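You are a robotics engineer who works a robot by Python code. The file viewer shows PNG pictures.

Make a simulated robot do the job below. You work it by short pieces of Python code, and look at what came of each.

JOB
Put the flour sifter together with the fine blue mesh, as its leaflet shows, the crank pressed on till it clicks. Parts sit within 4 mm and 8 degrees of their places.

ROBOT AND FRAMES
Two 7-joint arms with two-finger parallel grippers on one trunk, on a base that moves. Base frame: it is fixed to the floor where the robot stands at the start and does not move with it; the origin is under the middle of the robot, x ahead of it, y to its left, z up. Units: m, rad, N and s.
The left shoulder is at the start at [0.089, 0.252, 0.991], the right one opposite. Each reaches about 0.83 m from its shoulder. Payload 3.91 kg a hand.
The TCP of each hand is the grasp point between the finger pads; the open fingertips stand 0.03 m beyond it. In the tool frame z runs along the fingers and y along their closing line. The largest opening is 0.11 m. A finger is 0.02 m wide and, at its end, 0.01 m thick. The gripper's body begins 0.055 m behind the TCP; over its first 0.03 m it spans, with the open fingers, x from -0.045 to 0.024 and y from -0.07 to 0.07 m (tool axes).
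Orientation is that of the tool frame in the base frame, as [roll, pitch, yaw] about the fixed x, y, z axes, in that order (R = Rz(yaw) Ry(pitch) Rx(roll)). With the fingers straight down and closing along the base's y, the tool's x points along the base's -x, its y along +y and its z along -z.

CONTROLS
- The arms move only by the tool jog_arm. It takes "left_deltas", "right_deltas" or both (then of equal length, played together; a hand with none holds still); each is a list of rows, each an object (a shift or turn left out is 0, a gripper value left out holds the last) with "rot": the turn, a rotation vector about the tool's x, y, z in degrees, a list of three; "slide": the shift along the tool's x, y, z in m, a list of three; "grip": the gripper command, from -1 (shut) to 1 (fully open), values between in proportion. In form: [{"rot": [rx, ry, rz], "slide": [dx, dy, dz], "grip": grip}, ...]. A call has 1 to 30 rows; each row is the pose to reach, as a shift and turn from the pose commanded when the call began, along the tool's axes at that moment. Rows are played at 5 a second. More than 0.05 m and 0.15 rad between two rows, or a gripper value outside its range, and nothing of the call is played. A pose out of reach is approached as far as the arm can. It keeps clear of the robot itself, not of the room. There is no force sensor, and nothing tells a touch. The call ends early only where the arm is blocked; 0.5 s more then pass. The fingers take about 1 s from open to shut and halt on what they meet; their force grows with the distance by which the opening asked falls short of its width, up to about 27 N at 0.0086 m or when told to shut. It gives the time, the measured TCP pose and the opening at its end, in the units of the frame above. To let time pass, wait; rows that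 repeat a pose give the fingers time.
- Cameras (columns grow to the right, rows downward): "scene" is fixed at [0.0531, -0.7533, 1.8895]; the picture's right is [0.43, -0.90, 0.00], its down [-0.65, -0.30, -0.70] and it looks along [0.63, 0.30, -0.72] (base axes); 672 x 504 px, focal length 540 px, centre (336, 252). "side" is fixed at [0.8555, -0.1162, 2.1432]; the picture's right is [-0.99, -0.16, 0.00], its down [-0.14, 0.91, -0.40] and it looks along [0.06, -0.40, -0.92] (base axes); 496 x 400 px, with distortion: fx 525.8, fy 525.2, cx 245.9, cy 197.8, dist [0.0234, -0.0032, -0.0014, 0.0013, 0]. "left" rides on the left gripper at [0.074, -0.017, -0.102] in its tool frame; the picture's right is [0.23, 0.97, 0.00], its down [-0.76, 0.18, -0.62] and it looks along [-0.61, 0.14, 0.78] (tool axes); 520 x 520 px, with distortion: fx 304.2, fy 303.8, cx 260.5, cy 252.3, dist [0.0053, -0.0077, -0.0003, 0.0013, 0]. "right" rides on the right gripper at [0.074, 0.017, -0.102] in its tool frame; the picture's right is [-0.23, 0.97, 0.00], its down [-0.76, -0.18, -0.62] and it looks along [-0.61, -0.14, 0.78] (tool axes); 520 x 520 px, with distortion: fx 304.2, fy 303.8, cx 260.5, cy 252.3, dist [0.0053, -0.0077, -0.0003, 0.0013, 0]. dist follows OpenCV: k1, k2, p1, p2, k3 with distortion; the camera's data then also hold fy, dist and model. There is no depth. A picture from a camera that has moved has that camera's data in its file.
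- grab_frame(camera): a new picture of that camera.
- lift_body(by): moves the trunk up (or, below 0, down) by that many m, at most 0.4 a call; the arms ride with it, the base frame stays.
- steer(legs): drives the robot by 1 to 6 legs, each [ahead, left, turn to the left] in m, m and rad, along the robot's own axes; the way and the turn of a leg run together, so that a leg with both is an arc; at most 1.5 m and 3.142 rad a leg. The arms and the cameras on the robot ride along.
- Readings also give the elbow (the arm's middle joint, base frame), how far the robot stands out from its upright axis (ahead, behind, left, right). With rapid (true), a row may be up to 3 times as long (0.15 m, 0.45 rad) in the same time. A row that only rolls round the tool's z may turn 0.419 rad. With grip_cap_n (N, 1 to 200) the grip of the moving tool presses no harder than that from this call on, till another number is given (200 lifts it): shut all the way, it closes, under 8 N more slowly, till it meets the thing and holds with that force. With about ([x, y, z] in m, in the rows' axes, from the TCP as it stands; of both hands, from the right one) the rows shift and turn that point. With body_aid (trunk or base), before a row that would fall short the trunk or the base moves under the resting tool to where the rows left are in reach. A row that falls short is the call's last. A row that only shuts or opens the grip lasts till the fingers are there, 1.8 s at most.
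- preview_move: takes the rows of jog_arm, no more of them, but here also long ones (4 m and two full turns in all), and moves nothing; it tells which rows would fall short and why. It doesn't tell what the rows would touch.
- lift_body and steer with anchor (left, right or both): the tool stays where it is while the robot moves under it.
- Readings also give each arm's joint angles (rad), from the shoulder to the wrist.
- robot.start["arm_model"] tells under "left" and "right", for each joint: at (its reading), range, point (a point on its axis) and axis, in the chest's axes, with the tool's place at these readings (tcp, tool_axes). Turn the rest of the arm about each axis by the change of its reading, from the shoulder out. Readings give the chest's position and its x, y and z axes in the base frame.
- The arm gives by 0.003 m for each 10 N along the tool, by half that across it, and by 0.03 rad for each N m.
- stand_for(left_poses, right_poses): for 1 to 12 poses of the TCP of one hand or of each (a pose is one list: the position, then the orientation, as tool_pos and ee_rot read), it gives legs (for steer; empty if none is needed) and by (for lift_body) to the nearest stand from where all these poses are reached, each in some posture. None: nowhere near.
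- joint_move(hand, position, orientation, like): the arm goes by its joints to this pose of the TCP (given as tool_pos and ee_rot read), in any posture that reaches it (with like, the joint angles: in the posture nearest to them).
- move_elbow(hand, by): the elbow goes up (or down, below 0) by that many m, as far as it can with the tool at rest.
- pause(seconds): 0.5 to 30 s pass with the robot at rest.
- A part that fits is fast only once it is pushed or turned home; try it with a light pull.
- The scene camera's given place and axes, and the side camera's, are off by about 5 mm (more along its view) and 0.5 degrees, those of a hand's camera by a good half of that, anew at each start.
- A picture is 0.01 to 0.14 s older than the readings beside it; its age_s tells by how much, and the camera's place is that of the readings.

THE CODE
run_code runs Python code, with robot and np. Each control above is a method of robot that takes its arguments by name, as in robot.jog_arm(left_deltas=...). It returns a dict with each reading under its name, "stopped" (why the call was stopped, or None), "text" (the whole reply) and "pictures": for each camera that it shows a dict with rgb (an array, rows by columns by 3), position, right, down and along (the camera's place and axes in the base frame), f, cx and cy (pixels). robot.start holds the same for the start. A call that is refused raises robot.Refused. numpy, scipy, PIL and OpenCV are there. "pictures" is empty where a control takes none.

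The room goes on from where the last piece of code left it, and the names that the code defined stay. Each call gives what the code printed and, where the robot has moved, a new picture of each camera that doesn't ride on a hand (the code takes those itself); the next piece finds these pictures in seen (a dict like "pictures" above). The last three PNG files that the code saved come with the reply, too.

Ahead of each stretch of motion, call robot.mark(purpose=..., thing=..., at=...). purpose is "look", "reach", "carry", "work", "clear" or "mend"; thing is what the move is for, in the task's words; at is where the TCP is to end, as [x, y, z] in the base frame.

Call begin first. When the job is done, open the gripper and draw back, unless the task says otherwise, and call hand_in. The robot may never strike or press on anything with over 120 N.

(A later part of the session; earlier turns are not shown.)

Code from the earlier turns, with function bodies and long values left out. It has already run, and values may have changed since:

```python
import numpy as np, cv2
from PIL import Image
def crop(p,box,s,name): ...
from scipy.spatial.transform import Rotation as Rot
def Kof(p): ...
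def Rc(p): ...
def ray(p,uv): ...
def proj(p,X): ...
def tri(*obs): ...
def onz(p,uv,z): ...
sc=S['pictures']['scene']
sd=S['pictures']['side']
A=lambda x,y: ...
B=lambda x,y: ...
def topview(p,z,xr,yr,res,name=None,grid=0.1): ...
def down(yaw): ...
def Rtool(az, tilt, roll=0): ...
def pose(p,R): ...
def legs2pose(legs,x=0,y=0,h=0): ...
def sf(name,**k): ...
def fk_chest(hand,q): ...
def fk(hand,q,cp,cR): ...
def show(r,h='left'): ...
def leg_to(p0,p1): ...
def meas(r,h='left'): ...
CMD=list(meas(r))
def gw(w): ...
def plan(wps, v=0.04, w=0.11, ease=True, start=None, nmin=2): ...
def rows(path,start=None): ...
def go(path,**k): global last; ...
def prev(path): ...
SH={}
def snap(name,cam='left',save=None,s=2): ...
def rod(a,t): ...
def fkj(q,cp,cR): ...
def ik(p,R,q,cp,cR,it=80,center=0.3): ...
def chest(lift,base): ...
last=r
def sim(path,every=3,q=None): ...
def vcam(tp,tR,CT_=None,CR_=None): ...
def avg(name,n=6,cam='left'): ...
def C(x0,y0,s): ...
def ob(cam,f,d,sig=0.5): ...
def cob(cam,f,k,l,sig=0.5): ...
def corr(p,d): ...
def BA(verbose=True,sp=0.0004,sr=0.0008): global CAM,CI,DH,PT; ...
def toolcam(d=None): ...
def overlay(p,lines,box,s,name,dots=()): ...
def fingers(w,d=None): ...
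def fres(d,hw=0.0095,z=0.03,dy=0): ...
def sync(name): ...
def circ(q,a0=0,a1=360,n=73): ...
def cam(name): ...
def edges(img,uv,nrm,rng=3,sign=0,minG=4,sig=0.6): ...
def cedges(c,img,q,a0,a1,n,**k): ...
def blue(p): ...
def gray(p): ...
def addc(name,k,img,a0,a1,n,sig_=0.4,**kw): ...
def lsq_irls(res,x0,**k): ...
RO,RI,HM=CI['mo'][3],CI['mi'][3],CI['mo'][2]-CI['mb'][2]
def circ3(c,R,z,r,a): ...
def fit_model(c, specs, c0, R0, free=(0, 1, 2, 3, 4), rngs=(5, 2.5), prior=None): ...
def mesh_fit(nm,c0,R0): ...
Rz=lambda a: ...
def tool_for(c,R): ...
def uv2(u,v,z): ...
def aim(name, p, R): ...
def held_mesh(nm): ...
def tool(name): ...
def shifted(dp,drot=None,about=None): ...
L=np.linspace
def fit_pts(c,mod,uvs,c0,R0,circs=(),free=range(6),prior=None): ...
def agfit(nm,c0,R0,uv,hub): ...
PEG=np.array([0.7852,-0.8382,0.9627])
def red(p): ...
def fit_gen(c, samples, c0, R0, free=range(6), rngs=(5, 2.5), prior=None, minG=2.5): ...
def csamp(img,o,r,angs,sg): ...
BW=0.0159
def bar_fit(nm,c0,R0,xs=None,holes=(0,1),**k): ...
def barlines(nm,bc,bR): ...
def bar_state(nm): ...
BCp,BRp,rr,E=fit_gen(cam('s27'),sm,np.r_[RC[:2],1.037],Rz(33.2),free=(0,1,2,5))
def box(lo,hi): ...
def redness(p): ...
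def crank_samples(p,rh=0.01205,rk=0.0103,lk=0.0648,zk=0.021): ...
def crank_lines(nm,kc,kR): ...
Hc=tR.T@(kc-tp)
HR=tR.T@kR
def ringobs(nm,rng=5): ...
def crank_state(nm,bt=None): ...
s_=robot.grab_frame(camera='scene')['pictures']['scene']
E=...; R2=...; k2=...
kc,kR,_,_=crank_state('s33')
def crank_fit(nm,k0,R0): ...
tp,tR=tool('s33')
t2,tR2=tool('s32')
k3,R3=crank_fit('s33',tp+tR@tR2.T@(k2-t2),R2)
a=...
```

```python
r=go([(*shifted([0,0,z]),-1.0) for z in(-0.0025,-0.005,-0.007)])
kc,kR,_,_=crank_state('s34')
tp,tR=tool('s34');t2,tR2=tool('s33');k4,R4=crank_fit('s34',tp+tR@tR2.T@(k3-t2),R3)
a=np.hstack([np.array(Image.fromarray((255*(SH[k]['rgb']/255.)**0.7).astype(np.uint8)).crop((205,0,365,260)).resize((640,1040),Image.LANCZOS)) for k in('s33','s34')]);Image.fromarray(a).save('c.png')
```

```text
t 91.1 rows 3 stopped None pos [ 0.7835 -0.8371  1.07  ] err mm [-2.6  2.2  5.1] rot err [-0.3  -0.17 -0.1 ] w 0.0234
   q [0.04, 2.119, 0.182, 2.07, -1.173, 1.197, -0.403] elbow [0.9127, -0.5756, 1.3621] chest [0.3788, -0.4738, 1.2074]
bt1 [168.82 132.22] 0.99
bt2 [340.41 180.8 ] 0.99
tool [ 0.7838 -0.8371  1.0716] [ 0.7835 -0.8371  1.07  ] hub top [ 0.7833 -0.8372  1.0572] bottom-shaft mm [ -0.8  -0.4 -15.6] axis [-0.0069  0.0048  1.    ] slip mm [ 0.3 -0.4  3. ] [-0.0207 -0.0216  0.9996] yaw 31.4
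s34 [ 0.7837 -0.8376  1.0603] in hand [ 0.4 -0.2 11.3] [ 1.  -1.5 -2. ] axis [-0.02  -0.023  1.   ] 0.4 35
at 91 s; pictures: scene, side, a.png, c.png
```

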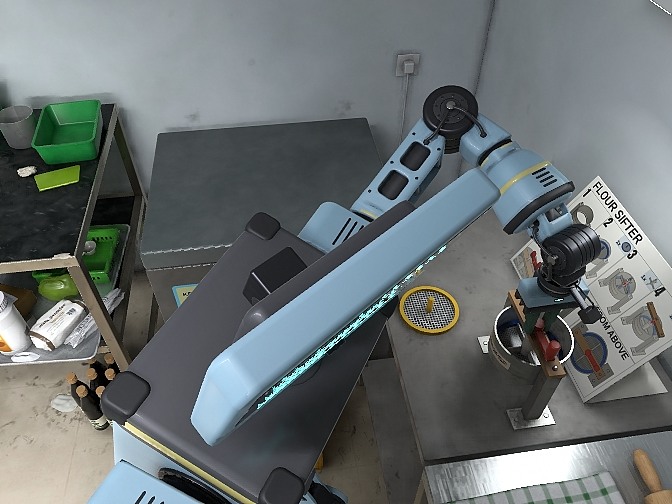

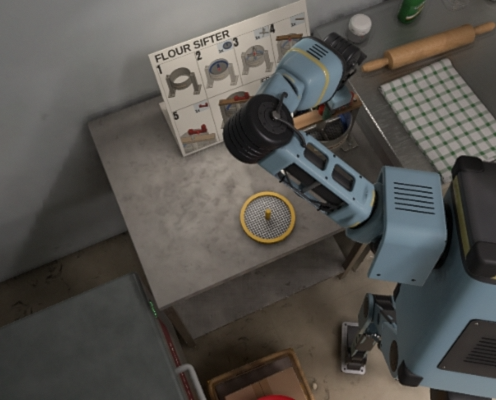

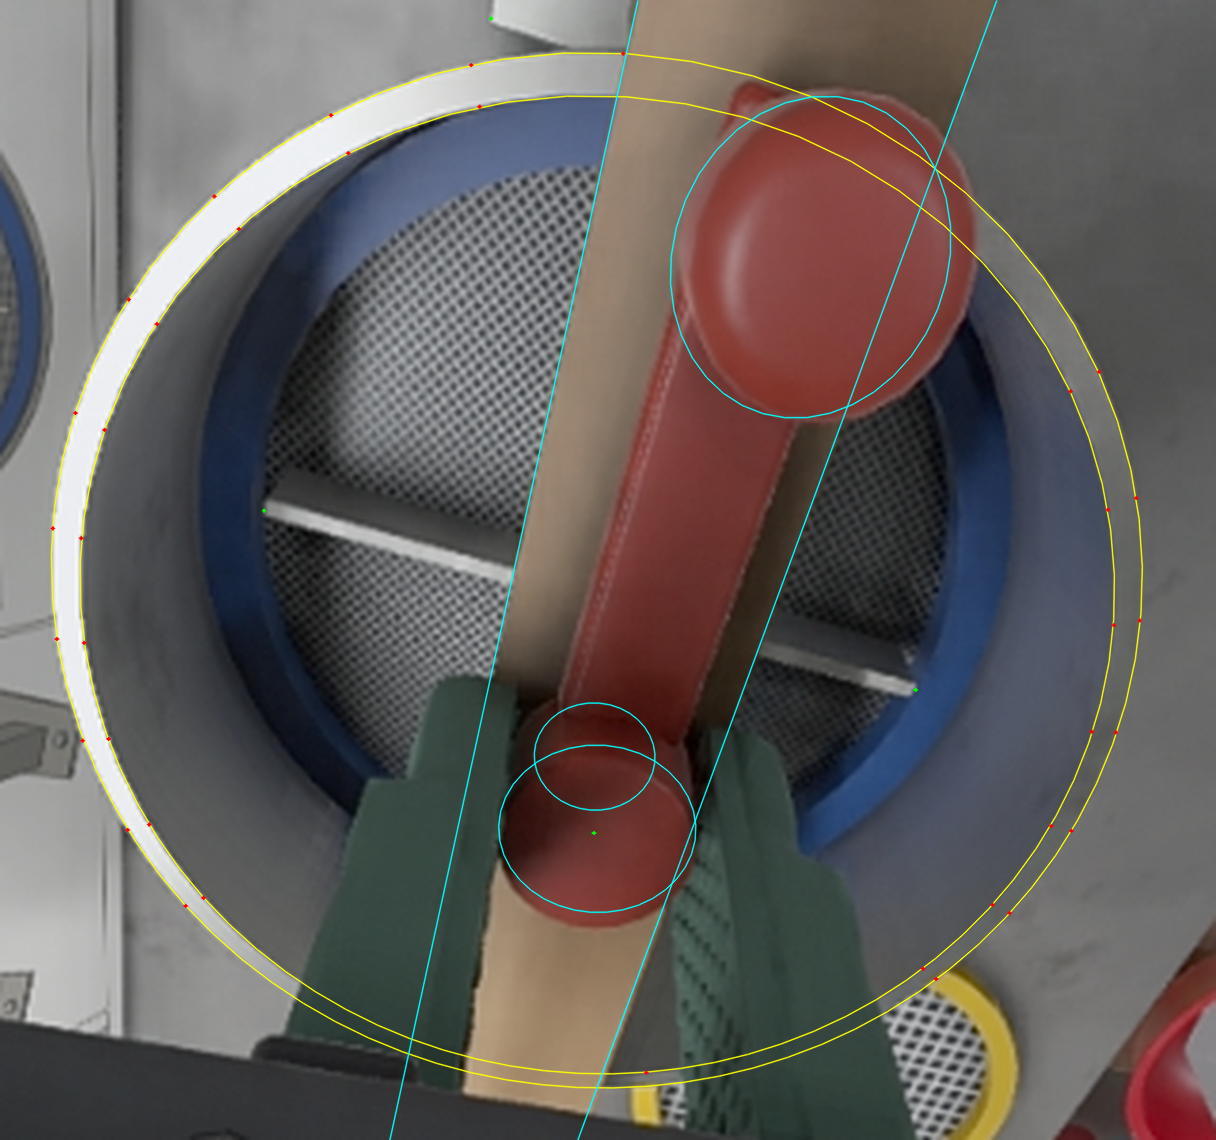

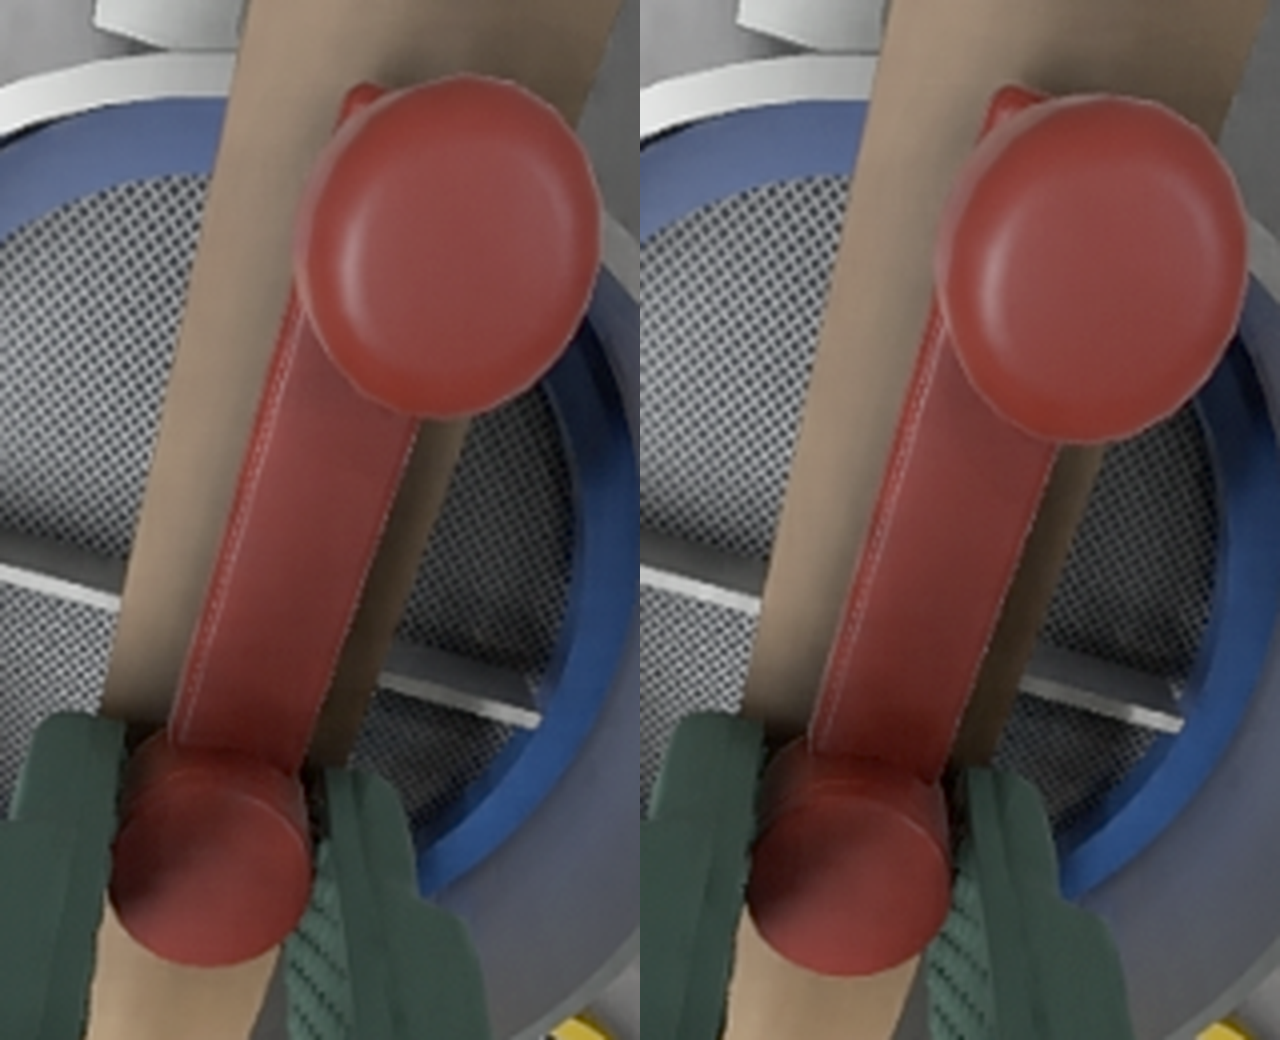

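```python
robot.mark(purpose='work',thing='crank',at=[0.7838,-0.837,1.076])
r=go([(*shifted([0,0,z]),-1.0) for z in(0.004,0.008,0.011,0.013)])
kc,kR,_,_=crank_state('s35',bt=False)
tp,tR=tool('s35');t2,tR2=tool('s34');k5,R5=crank_fit('s35',tp+tR@tR2.T@(k4-t2),R4)
print('blade tips if left behind',proj(cam('s35'),[PT['bt1'],PT['bt2']]).round(2),'if lifted along',proj(cam('s34'),[PT['bt1'],PT['bt2']]).round(2),'rise mm',((tp-t2)*1e3).round(1))
a=np.hstack([np.array(Image.fromarray((255*(SH[k]['rgb']/255.)**0.7).astype(np.uint8)).crop((150,0,365,260)).resize((688,832),Image.LANCZOS)) for k in('s34','s35')]);Image.fromarray(a).save('c.png')
```

```text
t 92.3 rows 4 stopped None pos [ 0.7841 -0.8355  1.075 ] err mm [-2.   3.8 -2.9] rot err [-0.09 -0.16 -0.21] w 0.023
   q [0.058, 2.119, 0.182, 2.073, -1.161, 1.215, -0.408] elbow [0.9114, -0.5762, 1.3636] chest [0.38, -0.4774, 1.2069]
bt1 [167.78 132.17] 0.97
bt2 [339.97 181.36] 0.99
tool [ 0.7839 -0.8365  1.076 ] [ 0.7841 -0.8355  1.075 ] hub top [ 0.7834 -0.8365  1.0616] bottom-shaft mm [ -0.8   0.3 -11.1] axis [-2.5e-03  5.0e-04  1.0e+00] slip mm [ 0.5 -0.1  3.6] [ 0.0034 -0.009   1.    ] yaw 31.1
s35 [ 0.7838 -0.8367  1.0653] in hand [ 0.2 -0.1 10.7] [ 0.8  0.1 -2. ] axis [ 0.006 -0.01   1.   ] 0.44 35
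blade tips if left behind [[169.03 131.35]
 [338.22 176.88]] if lifted along [[168.99 133.88]
 [340.51 181.05]] rise mm [0.1 0.6 4.5]
at 92 s; pictures: scene, side, a.png, c.png
```

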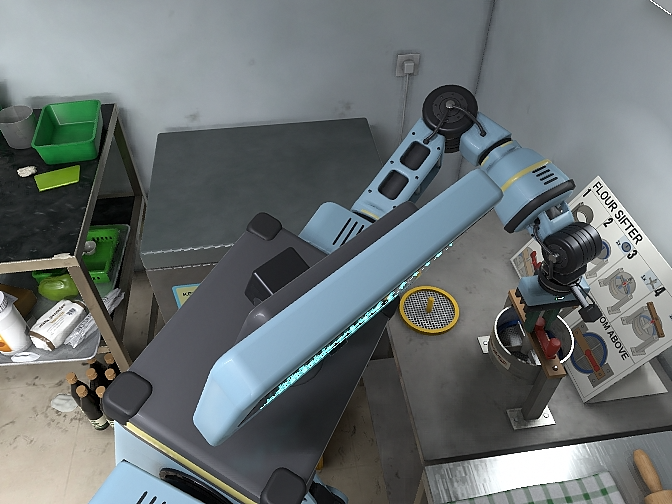

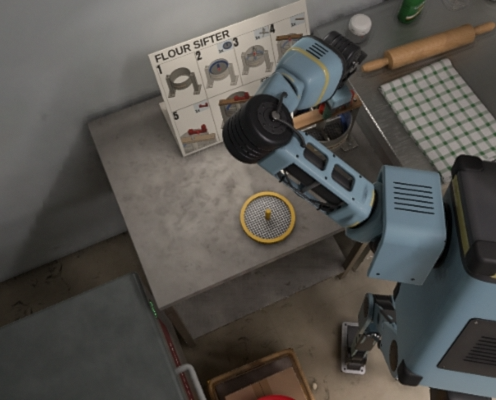

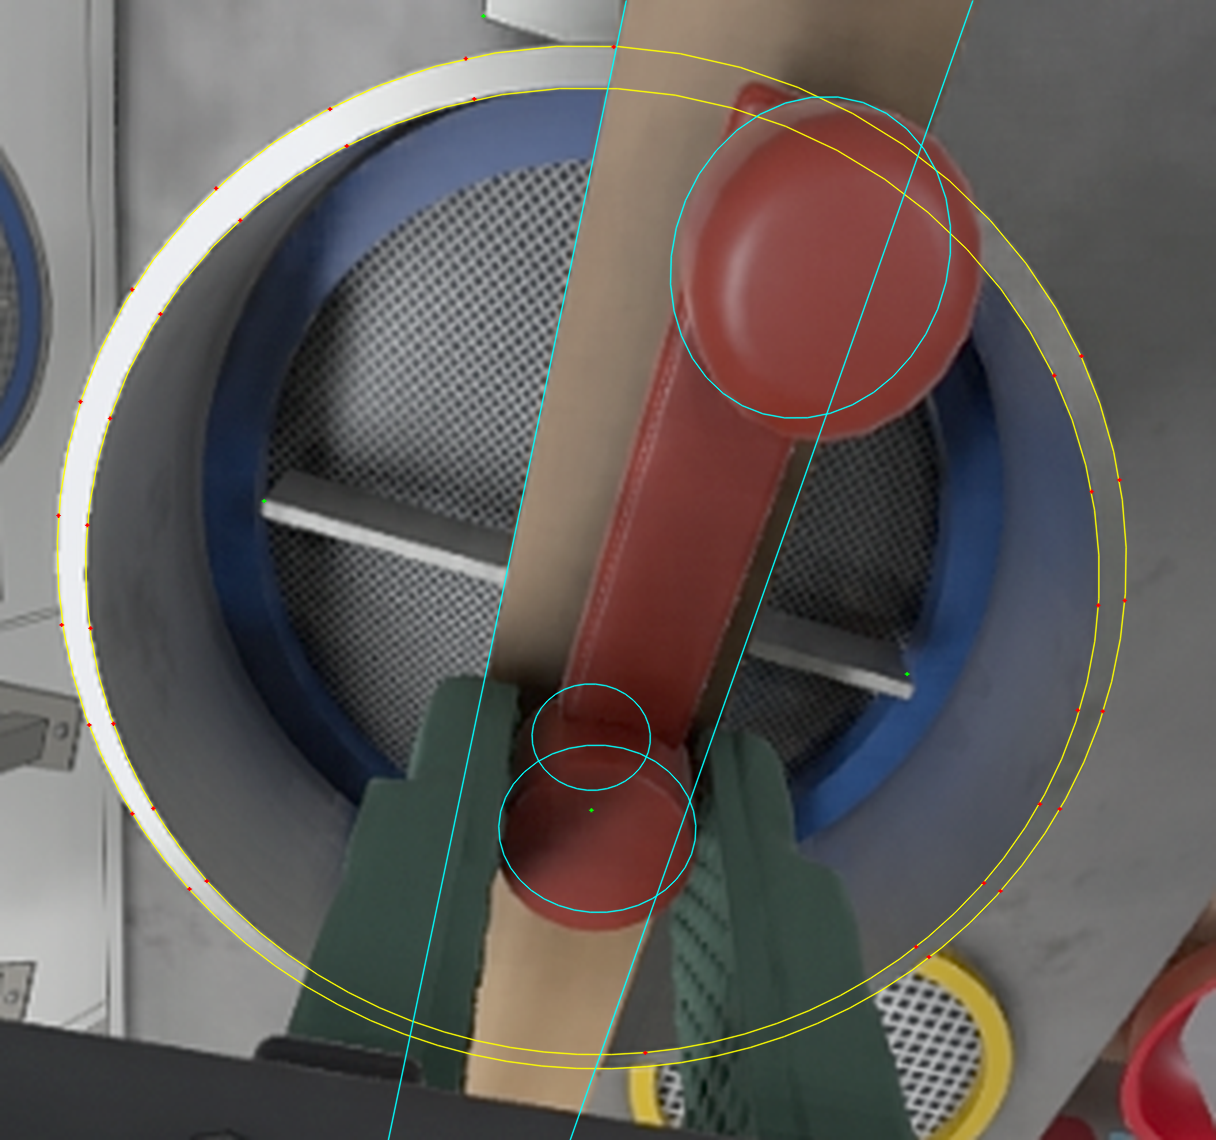

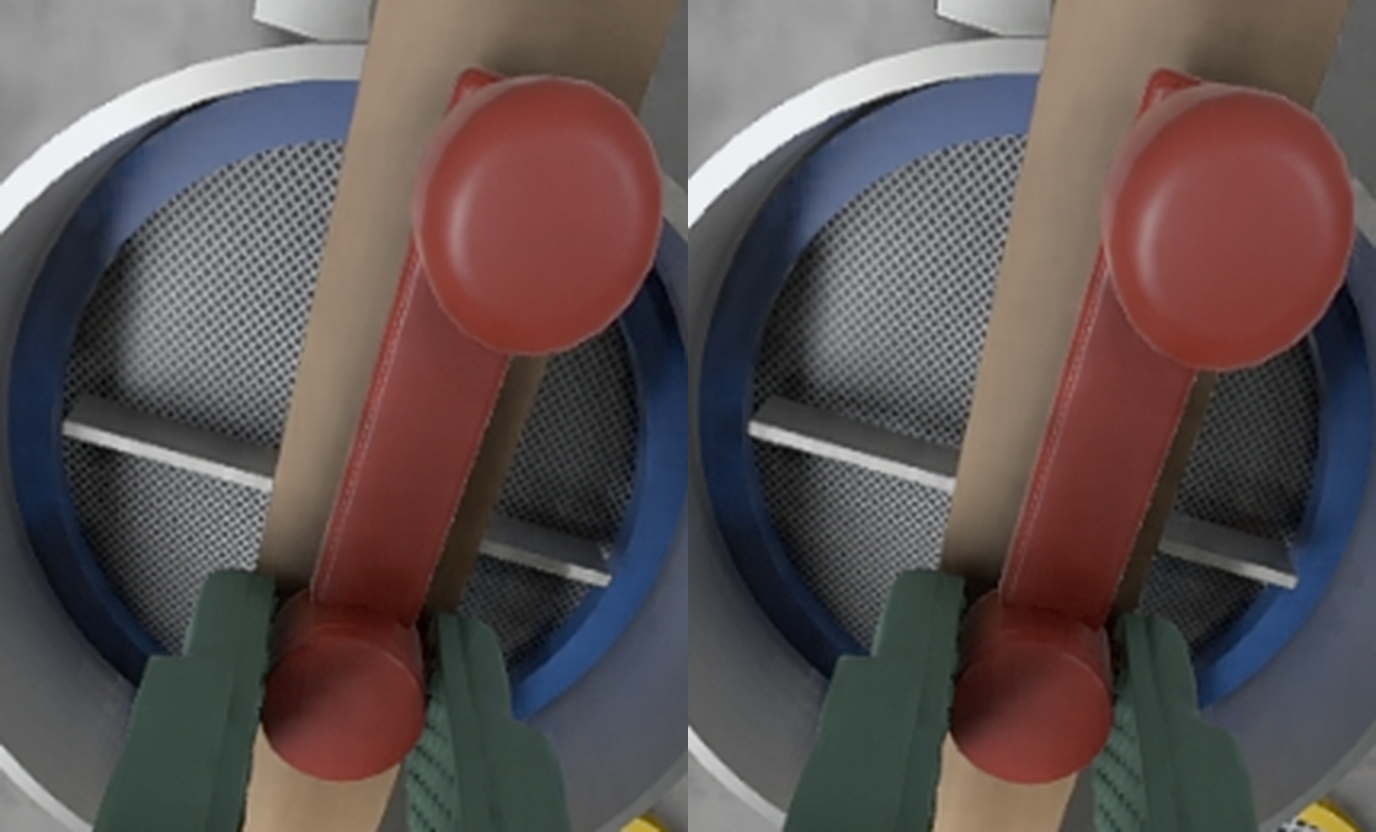

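```python
def bar_h(nm):
    p=SH[nm];rd=red(p);sm=[]
    for x in L(-0.072,-0.018,10): sm+=[(rd,[x,-BW,0],[1,0,0],[0,-1,0],-1)]
    for x in list(L(-0.076,-0.068,3))+list(L(-0.035,-0.018,4))+list(L(0.035,0.06,3)): sm+=[(rd,[x,BW,0],[1,0,0],[0,1,0],-1)]
    b,R_,rr,E=fit_gen(cam(nm),sm,BCp,BRp,rngs=(3,2),prior=[.002,.002,.01,1e-4,1e-4,.02]);return b,np.degrees(np.arctan2(R_[1,0],R_[0,0])),rr.std(),len(rr)
BT={'s31':[(173.67,124.77),(334.73,167.67)],'s32':[(168.65,130.29),(338.98,178.25)],'s33':[(169.01,131.85),(339.71,179.61)],'s34':[(168.82,132.22),(340.41,180.8)],'s35':[(167.78,132.17),(339.97,181.36)]}
Lb=np.linalg.norm(PT['bt1']-PT['bt2']);print(Lb,PT['bt1'],PT['bt2'])
for nm in BT:
    zs=np.linspace(0.975,0.995,201);e=[abs(np.linalg.norm(onz(cam(nm),BT[nm][0],z)-onz(cam(nm),BT[nm][1],z))-Lb) for z in zs];z=zs[np.argmin(e)]
    print(nm,'blades',((onz(cam(nm),BT[nm][0],z)+onz(cam(nm),BT[nm][1],z))/2).round(4),'bar',bar_h(nm))
# seam on the hub: cap thickness
c=cam('s29');f=C(140,0,4);top=onz(c,f(470,785),0.8762);o,v=ray(c,f(473,765));t=np.linalg.norm(top[:2]-o[:2])/np.linalg.norm(v[:2]);print('cap',0.8762-(o+t*v)[2])
```

```text
0.11669684981608229 [ 0.81542398 -0.88594214  0.98242332] [ 0.75275721 -0.78749971  0.98276607]
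s31 blades [ 0.7844 -0.8365  0.982 ] bar (array([ 0.78328412, -0.83757482,  1.03910642]), np.float64(33.072896727929454), np.float64(0.3610789224236179), 18)
s32 blades [ 0.7838 -0.8369  0.983 ] bar (array([ 0.78333566, -0.83765583,  1.03956237]), np.float64(33.172369204754695), np.float64(0.16577402609695446), 18)
s33 blades [ 0.7836 -0.8371  0.9828] bar (array([ 0.78340439, -0.83776235,  1.03977774]), np.float64(33.12506435110925), np.float64(0.13404882001370622), 18)
s34 blades [ 0.7836 -0.8372  0.9827] bar (array([ 0.78334077, -0.83766607,  1.03960431]), np.float64(33.25463118468538), np.float64(0.09104417801400752), 18)
s35 blades [ 0.7835 -0.8365  0.9882] bar (array([ 0.78342447, -0.83779479,  1.04121535]), np.float64(33.16052670841537), np.float64(0.1351812604038407), 18)
cap 0.004736672201325898
at 92 s; pictures: none, as the robot has not moved
```

```python
robot.mark(purpose='work',thing='crank',at=[0.7842,-0.8372,1.0705])
ab=CMD[0].copy()
r=go([(*shifted([0.0004*k,-0.0006*k,z],[0,0,np.radians(1.3*k)],ab),-1.0) for k,z in((0.5,-0.003),(1,-0.006),(1,-0.008))])
kc,kR,_,_=crank_state('s36',bt=False)
tp,tR=tool('s36');t2,tR2=tool('s35');k6,R6=crank_fit('s36',tp+tR@tR2.T@(k5-t2),tR@tR2.T@R5);print(bar_h('s36'))
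```

```text
t 93.1 rows 3 stopped None pos [ 0.7841 -0.8371  1.0707] err mm [-2.4  2.8  0.8] rot err [-0.33 -0.12 -0.42] w 0.023
   q [0.042, 2.119, 0.178, 2.07, -1.169, 1.196, -0.387] elbow [0.9122, -0.5755, 1.3626] chest [0.3789, -0.4752, 1.2074]
bt1 [168.04 131.89] 0.98
bt2 [339.88 181.3 ] 0.98
tool [ 0.7842 -0.8373  1.0711] [ 0.7841 -0.8371  1.0707] hub top [ 0.7837 -0.8374  1.0566] bottom-shaft mm [ -0.5  -0.7 -16.1] axis [-0.002   0.0057  1.    ] slip mm [ 0.5 -0.2  3.7] [ 0.0045 -0.0029  1.    ] yaw 32.2
s36 [ 0.7842 -0.8376  1.0604] in hand [ 0.2 -0.2 10.7] [ 0.8  0.  -2.2] axis [ 0.006 -0.005  1.   ] 0.41 35
(array([ 0.78343622, -0.83781473,  1.03967135]), np.float64(33.567040870629434), np.float64(0.12437054827299168), 18)
at 93 s; pictures: scene, side, a.png
```

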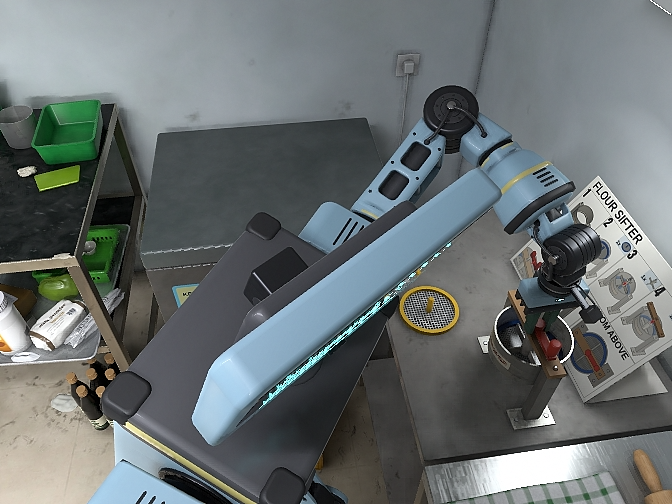

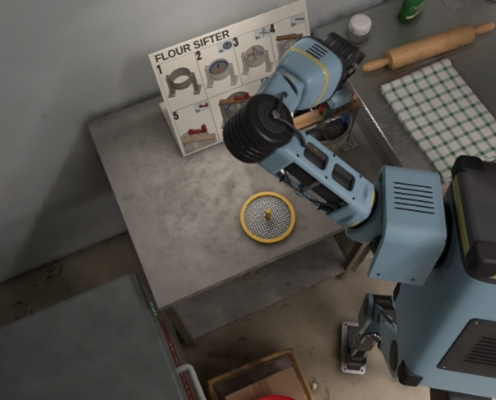

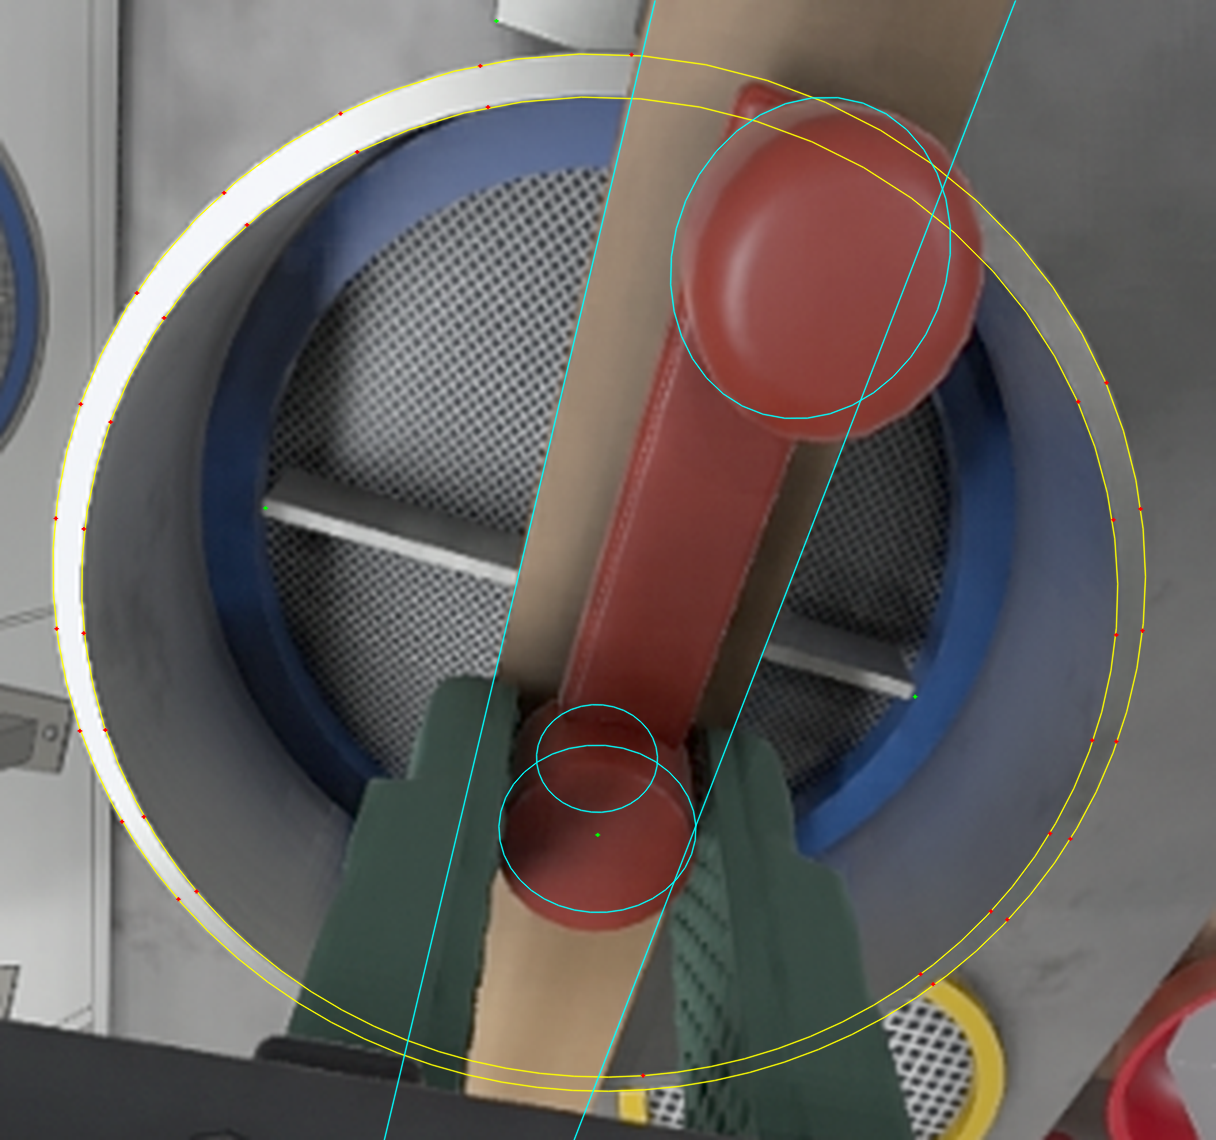

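```python
robot.mark(purpose='clear',thing='crank',at=[0.80,-0.81,1.19])
p,R=shifted([0,0,0.0035])
r=go([(p,R,-1.0),(p,R,gw(0.06))])
pa=plan([(p+[0,0,0.05],R,gw(0.08)),(np.array([0.80,-0.815,1.19]),Rtool(30,0),1.0)],v=0.03);prev(pa)
r=go(pa)
snap('s37');avg('s37',3)
q=dict(SH['s37']);q['rgb']=(255*(q['rgb']/255.)**0.75).astype(np.uint8)
crop(q,(90,0,400,280),4,'a.png')
s_=robot.grab_frame(camera='scene')['pictures']['scene'];crop(s_,(465,265,625,440),6,'b.png')
```

```text
t 94.0 rows 2 stopped None pos [ 0.7853 -0.8371  1.0713] err mm [-1.2  2.8 -2.1] rot err [-0.4  -0.03 -0.42] w 0.0599
   q [0.047, 2.117, 0.176, 2.068, -1.169, 1.199, -0.391] elbow [0.9099, -0.5731, 1.3595] chest [0.3795, -0.476, 1.208]
every row is in reach
t 95.6 rows 6 stopped None pos [ 0.7974 -0.8118  1.1903] err mm [-2.6  3.2  0.3] rot err [-0.31  0.02 -0.11] w 0.1097
   q [0.332, 2.115, 0.218, 1.99, -0.998, 1.518, -0.581] elbow [0.9129, -0.5284, 1.3771] chest [0.3796, -0.4759, 1.208]
at 96 s; pictures: scene, side, a.png, b.png
```

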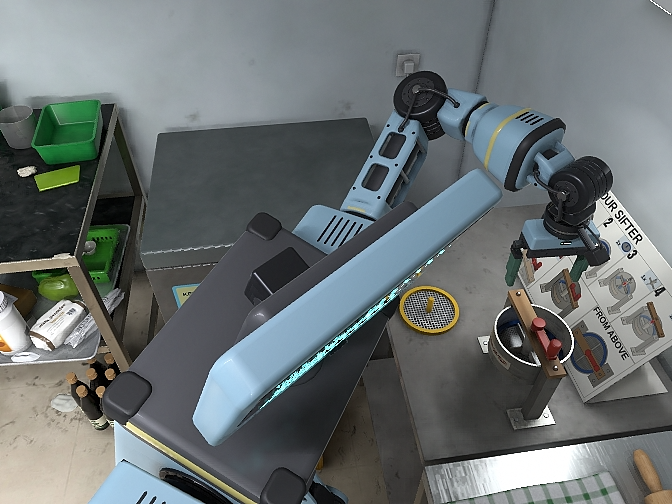

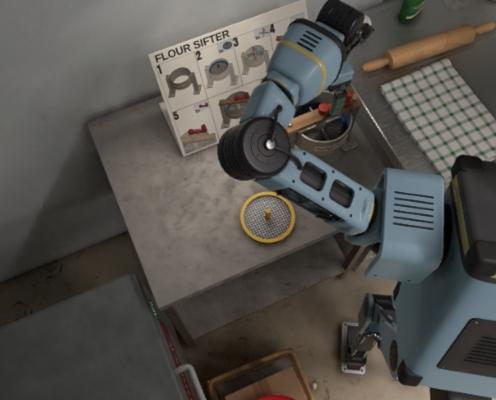

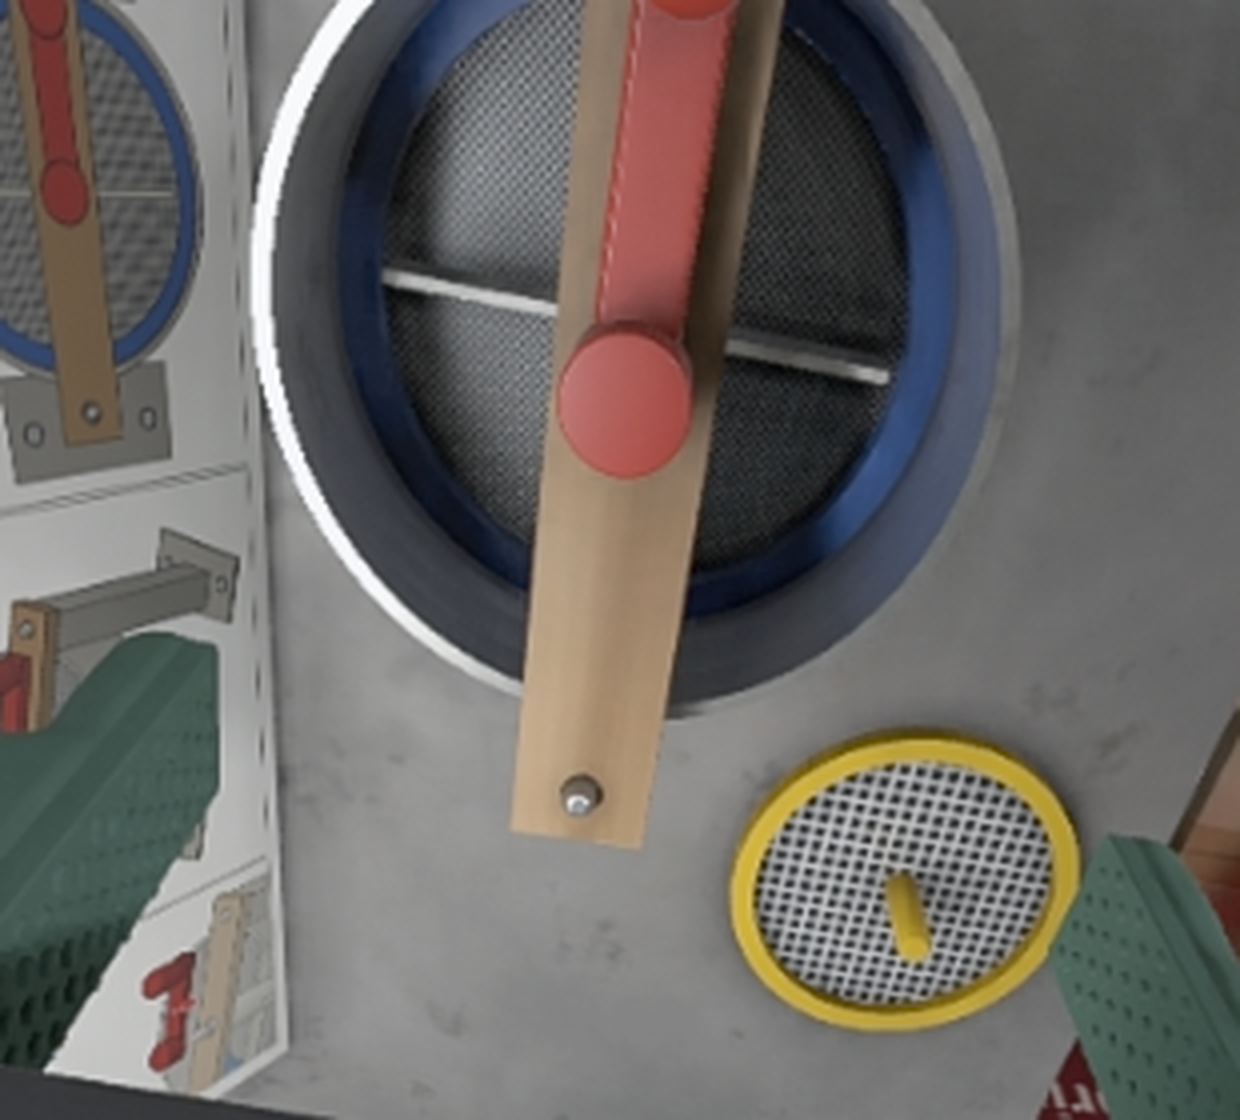

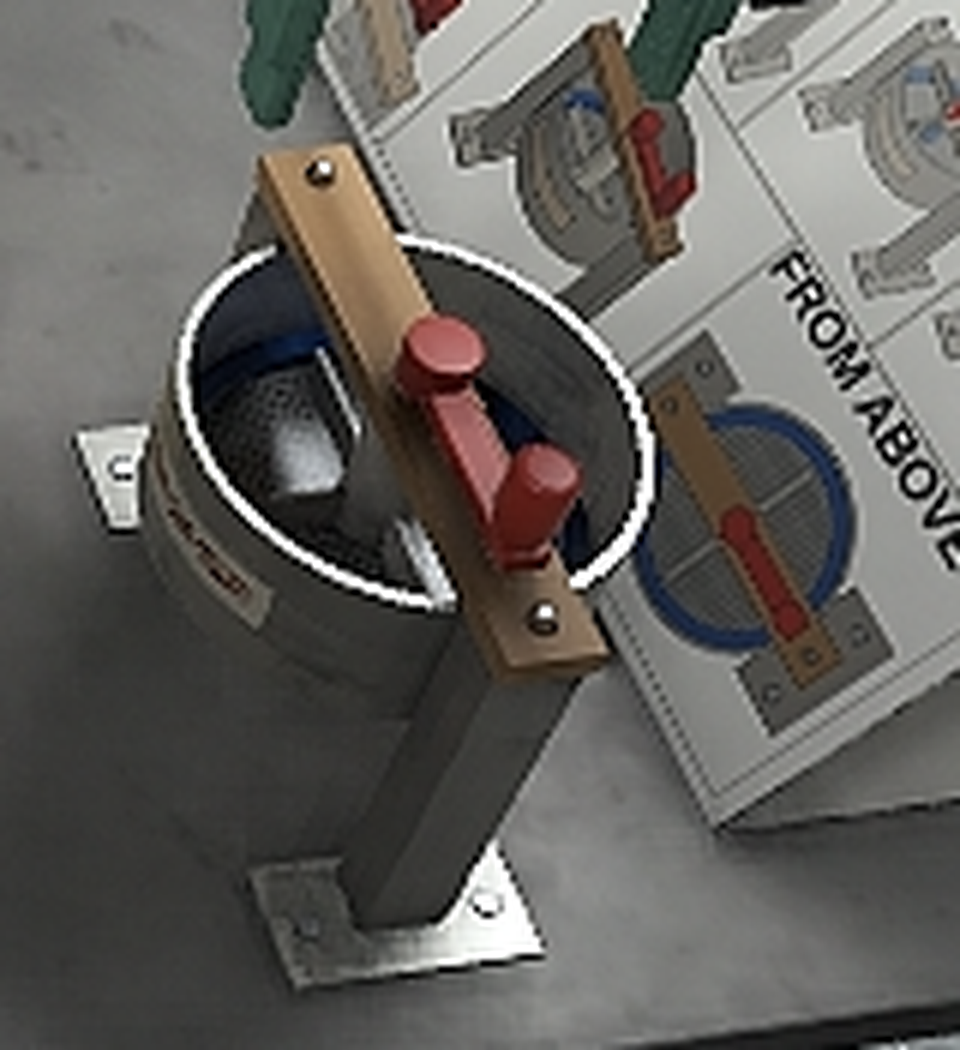

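```python
f=C(90,0,4)
ob('s37',f,{'pin1':(579,803)},0.5)
g=gray(SH['s37']);addc('s37','ro',g,-95,20,10,sign=-1,rng=5,minG=8);addc('s37','ri',g,-95,20,10,sign=1,rng=5,minG=8)
BA(verbose=False,sp=0.0008,sr=0.002)
addc('s37','ro',g,50,160,8,rng=2,minG=1.5,sig_=0.6);addc('s37','ri',g,50,160,8,rng=2,minG=1.5,sig_=0.6);BA(verbose=False,sp=0.0008,sr=0.002)
RC=CI['ri'][:3];c=cam('s37');f2=C(465,265,6)
print('ring',RC,'hub',tri((c,f(625,405)),(CAM['sc'],f2(446,346))),onz(c,f(625,405),1.0602),'knob',onz(CAM['sc'],f2(549,470),1.0845))
b1,b2=onz(c,f(384,275),0.9827),onz(c,f(888,377),0.9827);print('blades',(b1+b2)/2,np.linalg.norm(b1-b2),np.degrees(np.arctan2(*(b1-b2)[1::-1])))
print('bar',bar_h('s37'))
p=SH['s37'];specs=[(blue(p),HM,RO,np.r_[L(-90,-10,8),L(60,150,8)],-1),(blue(p),HM,RI,L(140,175,4),1)]
print('mesh',fit_model(c,specs,PEG,Rz(0),free=(0,1,2),rngs=(3,2))[::2])
s1_=robot.grab_frame(camera='scene')['pictures']['scene'];s2_=robot.grab_frame(camera='side')['pictures']['side']
Image.fromarray(np.hstack([sd['rgb'],s2_['rgb'],((sd['rgb'].astype(int)+s2_['rgb'])//2).astype(np.uint8)])).save('a.png')
Image.fromarray(((sc['rgb'].astype(int)+s1_['rgb'])//2).astype(np.uint8)).resize((1344,1008)).save('b.png')
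```

```text
ring [ 0.78416229 -0.83739616  1.02563864] hub (array([ 0.78358211, -0.83892717,  1.0624499 ]), [0.0003, 0.0003]) [ 0.78410514 -0.8384055   1.0602    ] knob [ 0.73006074 -0.8733864   1.0845    ]
blades [ 0.78422951 -0.83811225  0.9827    ] 0.11560746529842306 -57.275194671393926
bar (array([ 0.7833172 , -0.83763222,  1.04124757]), np.float64(33.48277190982112), np.float64(0.1209114816098284), 13)
mesh (array([ 0.78482845, -0.83678036,  0.96227674]), np.float64(0.31025990485929994))
at 96 s; pictures: a.png, b.png
```

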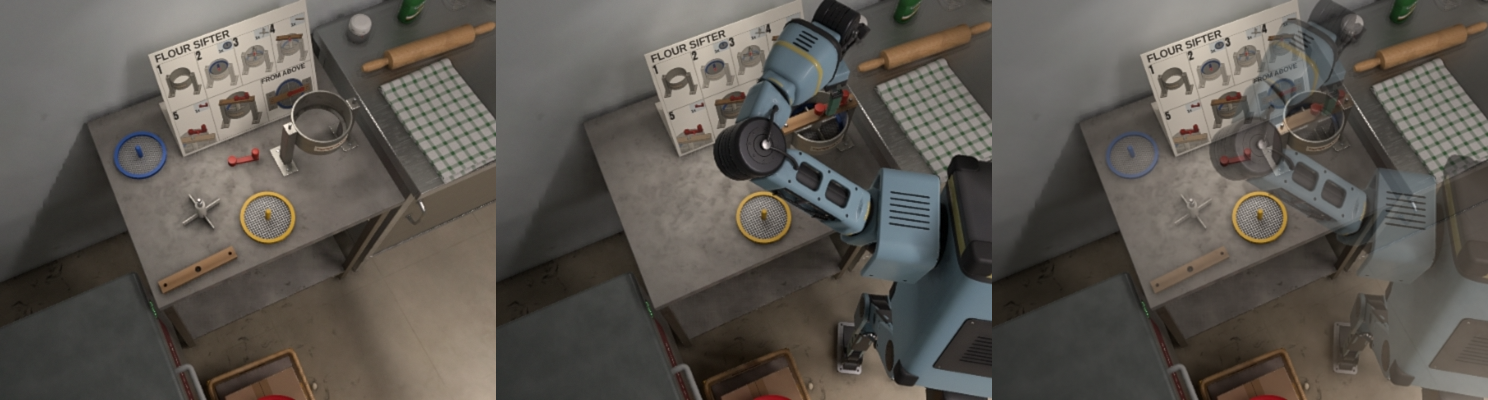

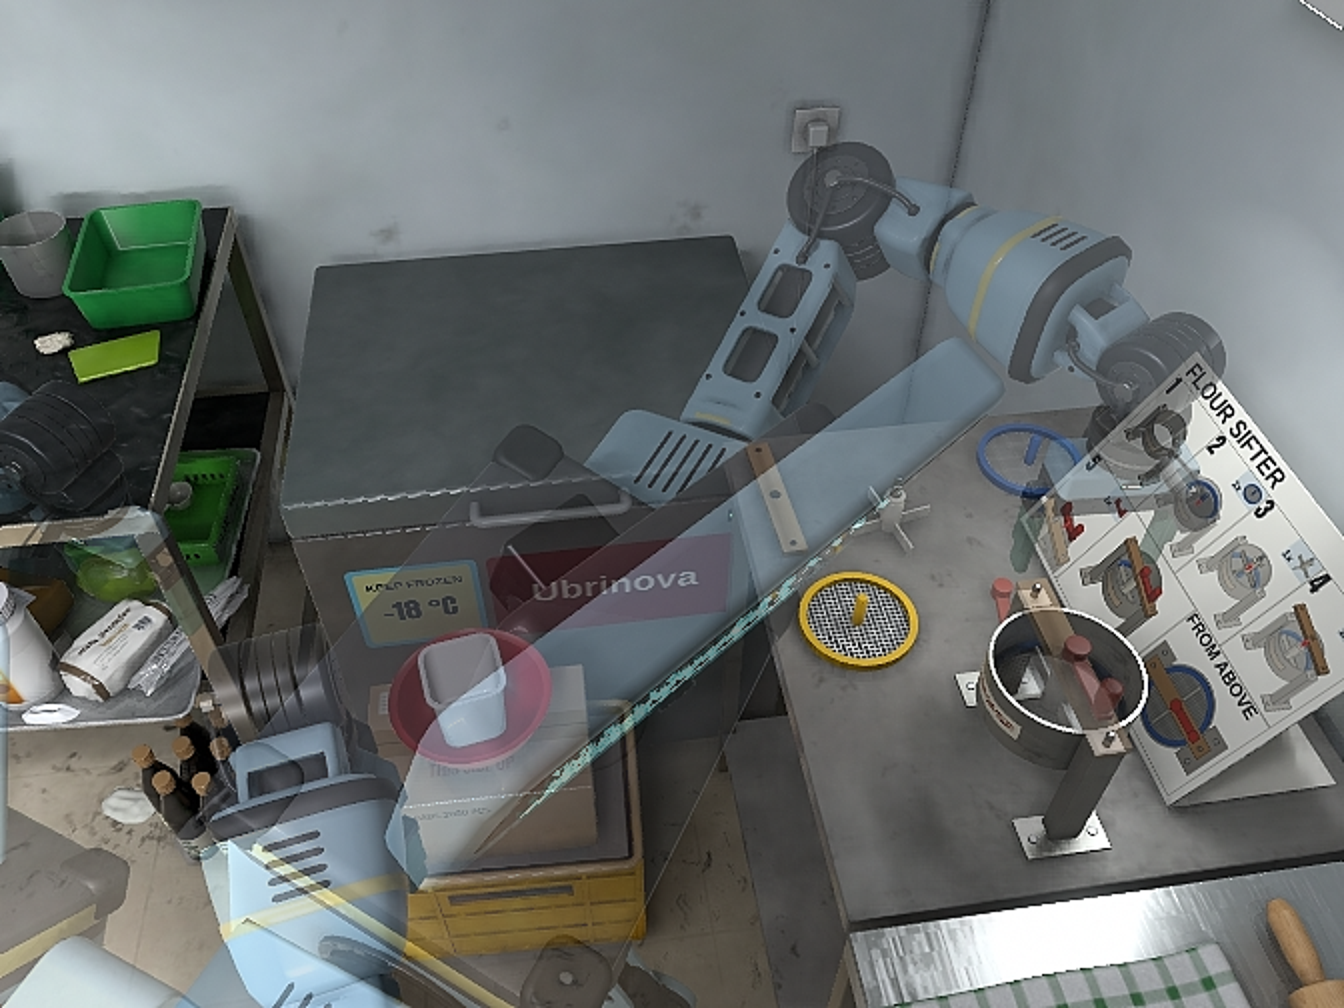

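Request:
hand_in()

```text
Handed in.
```

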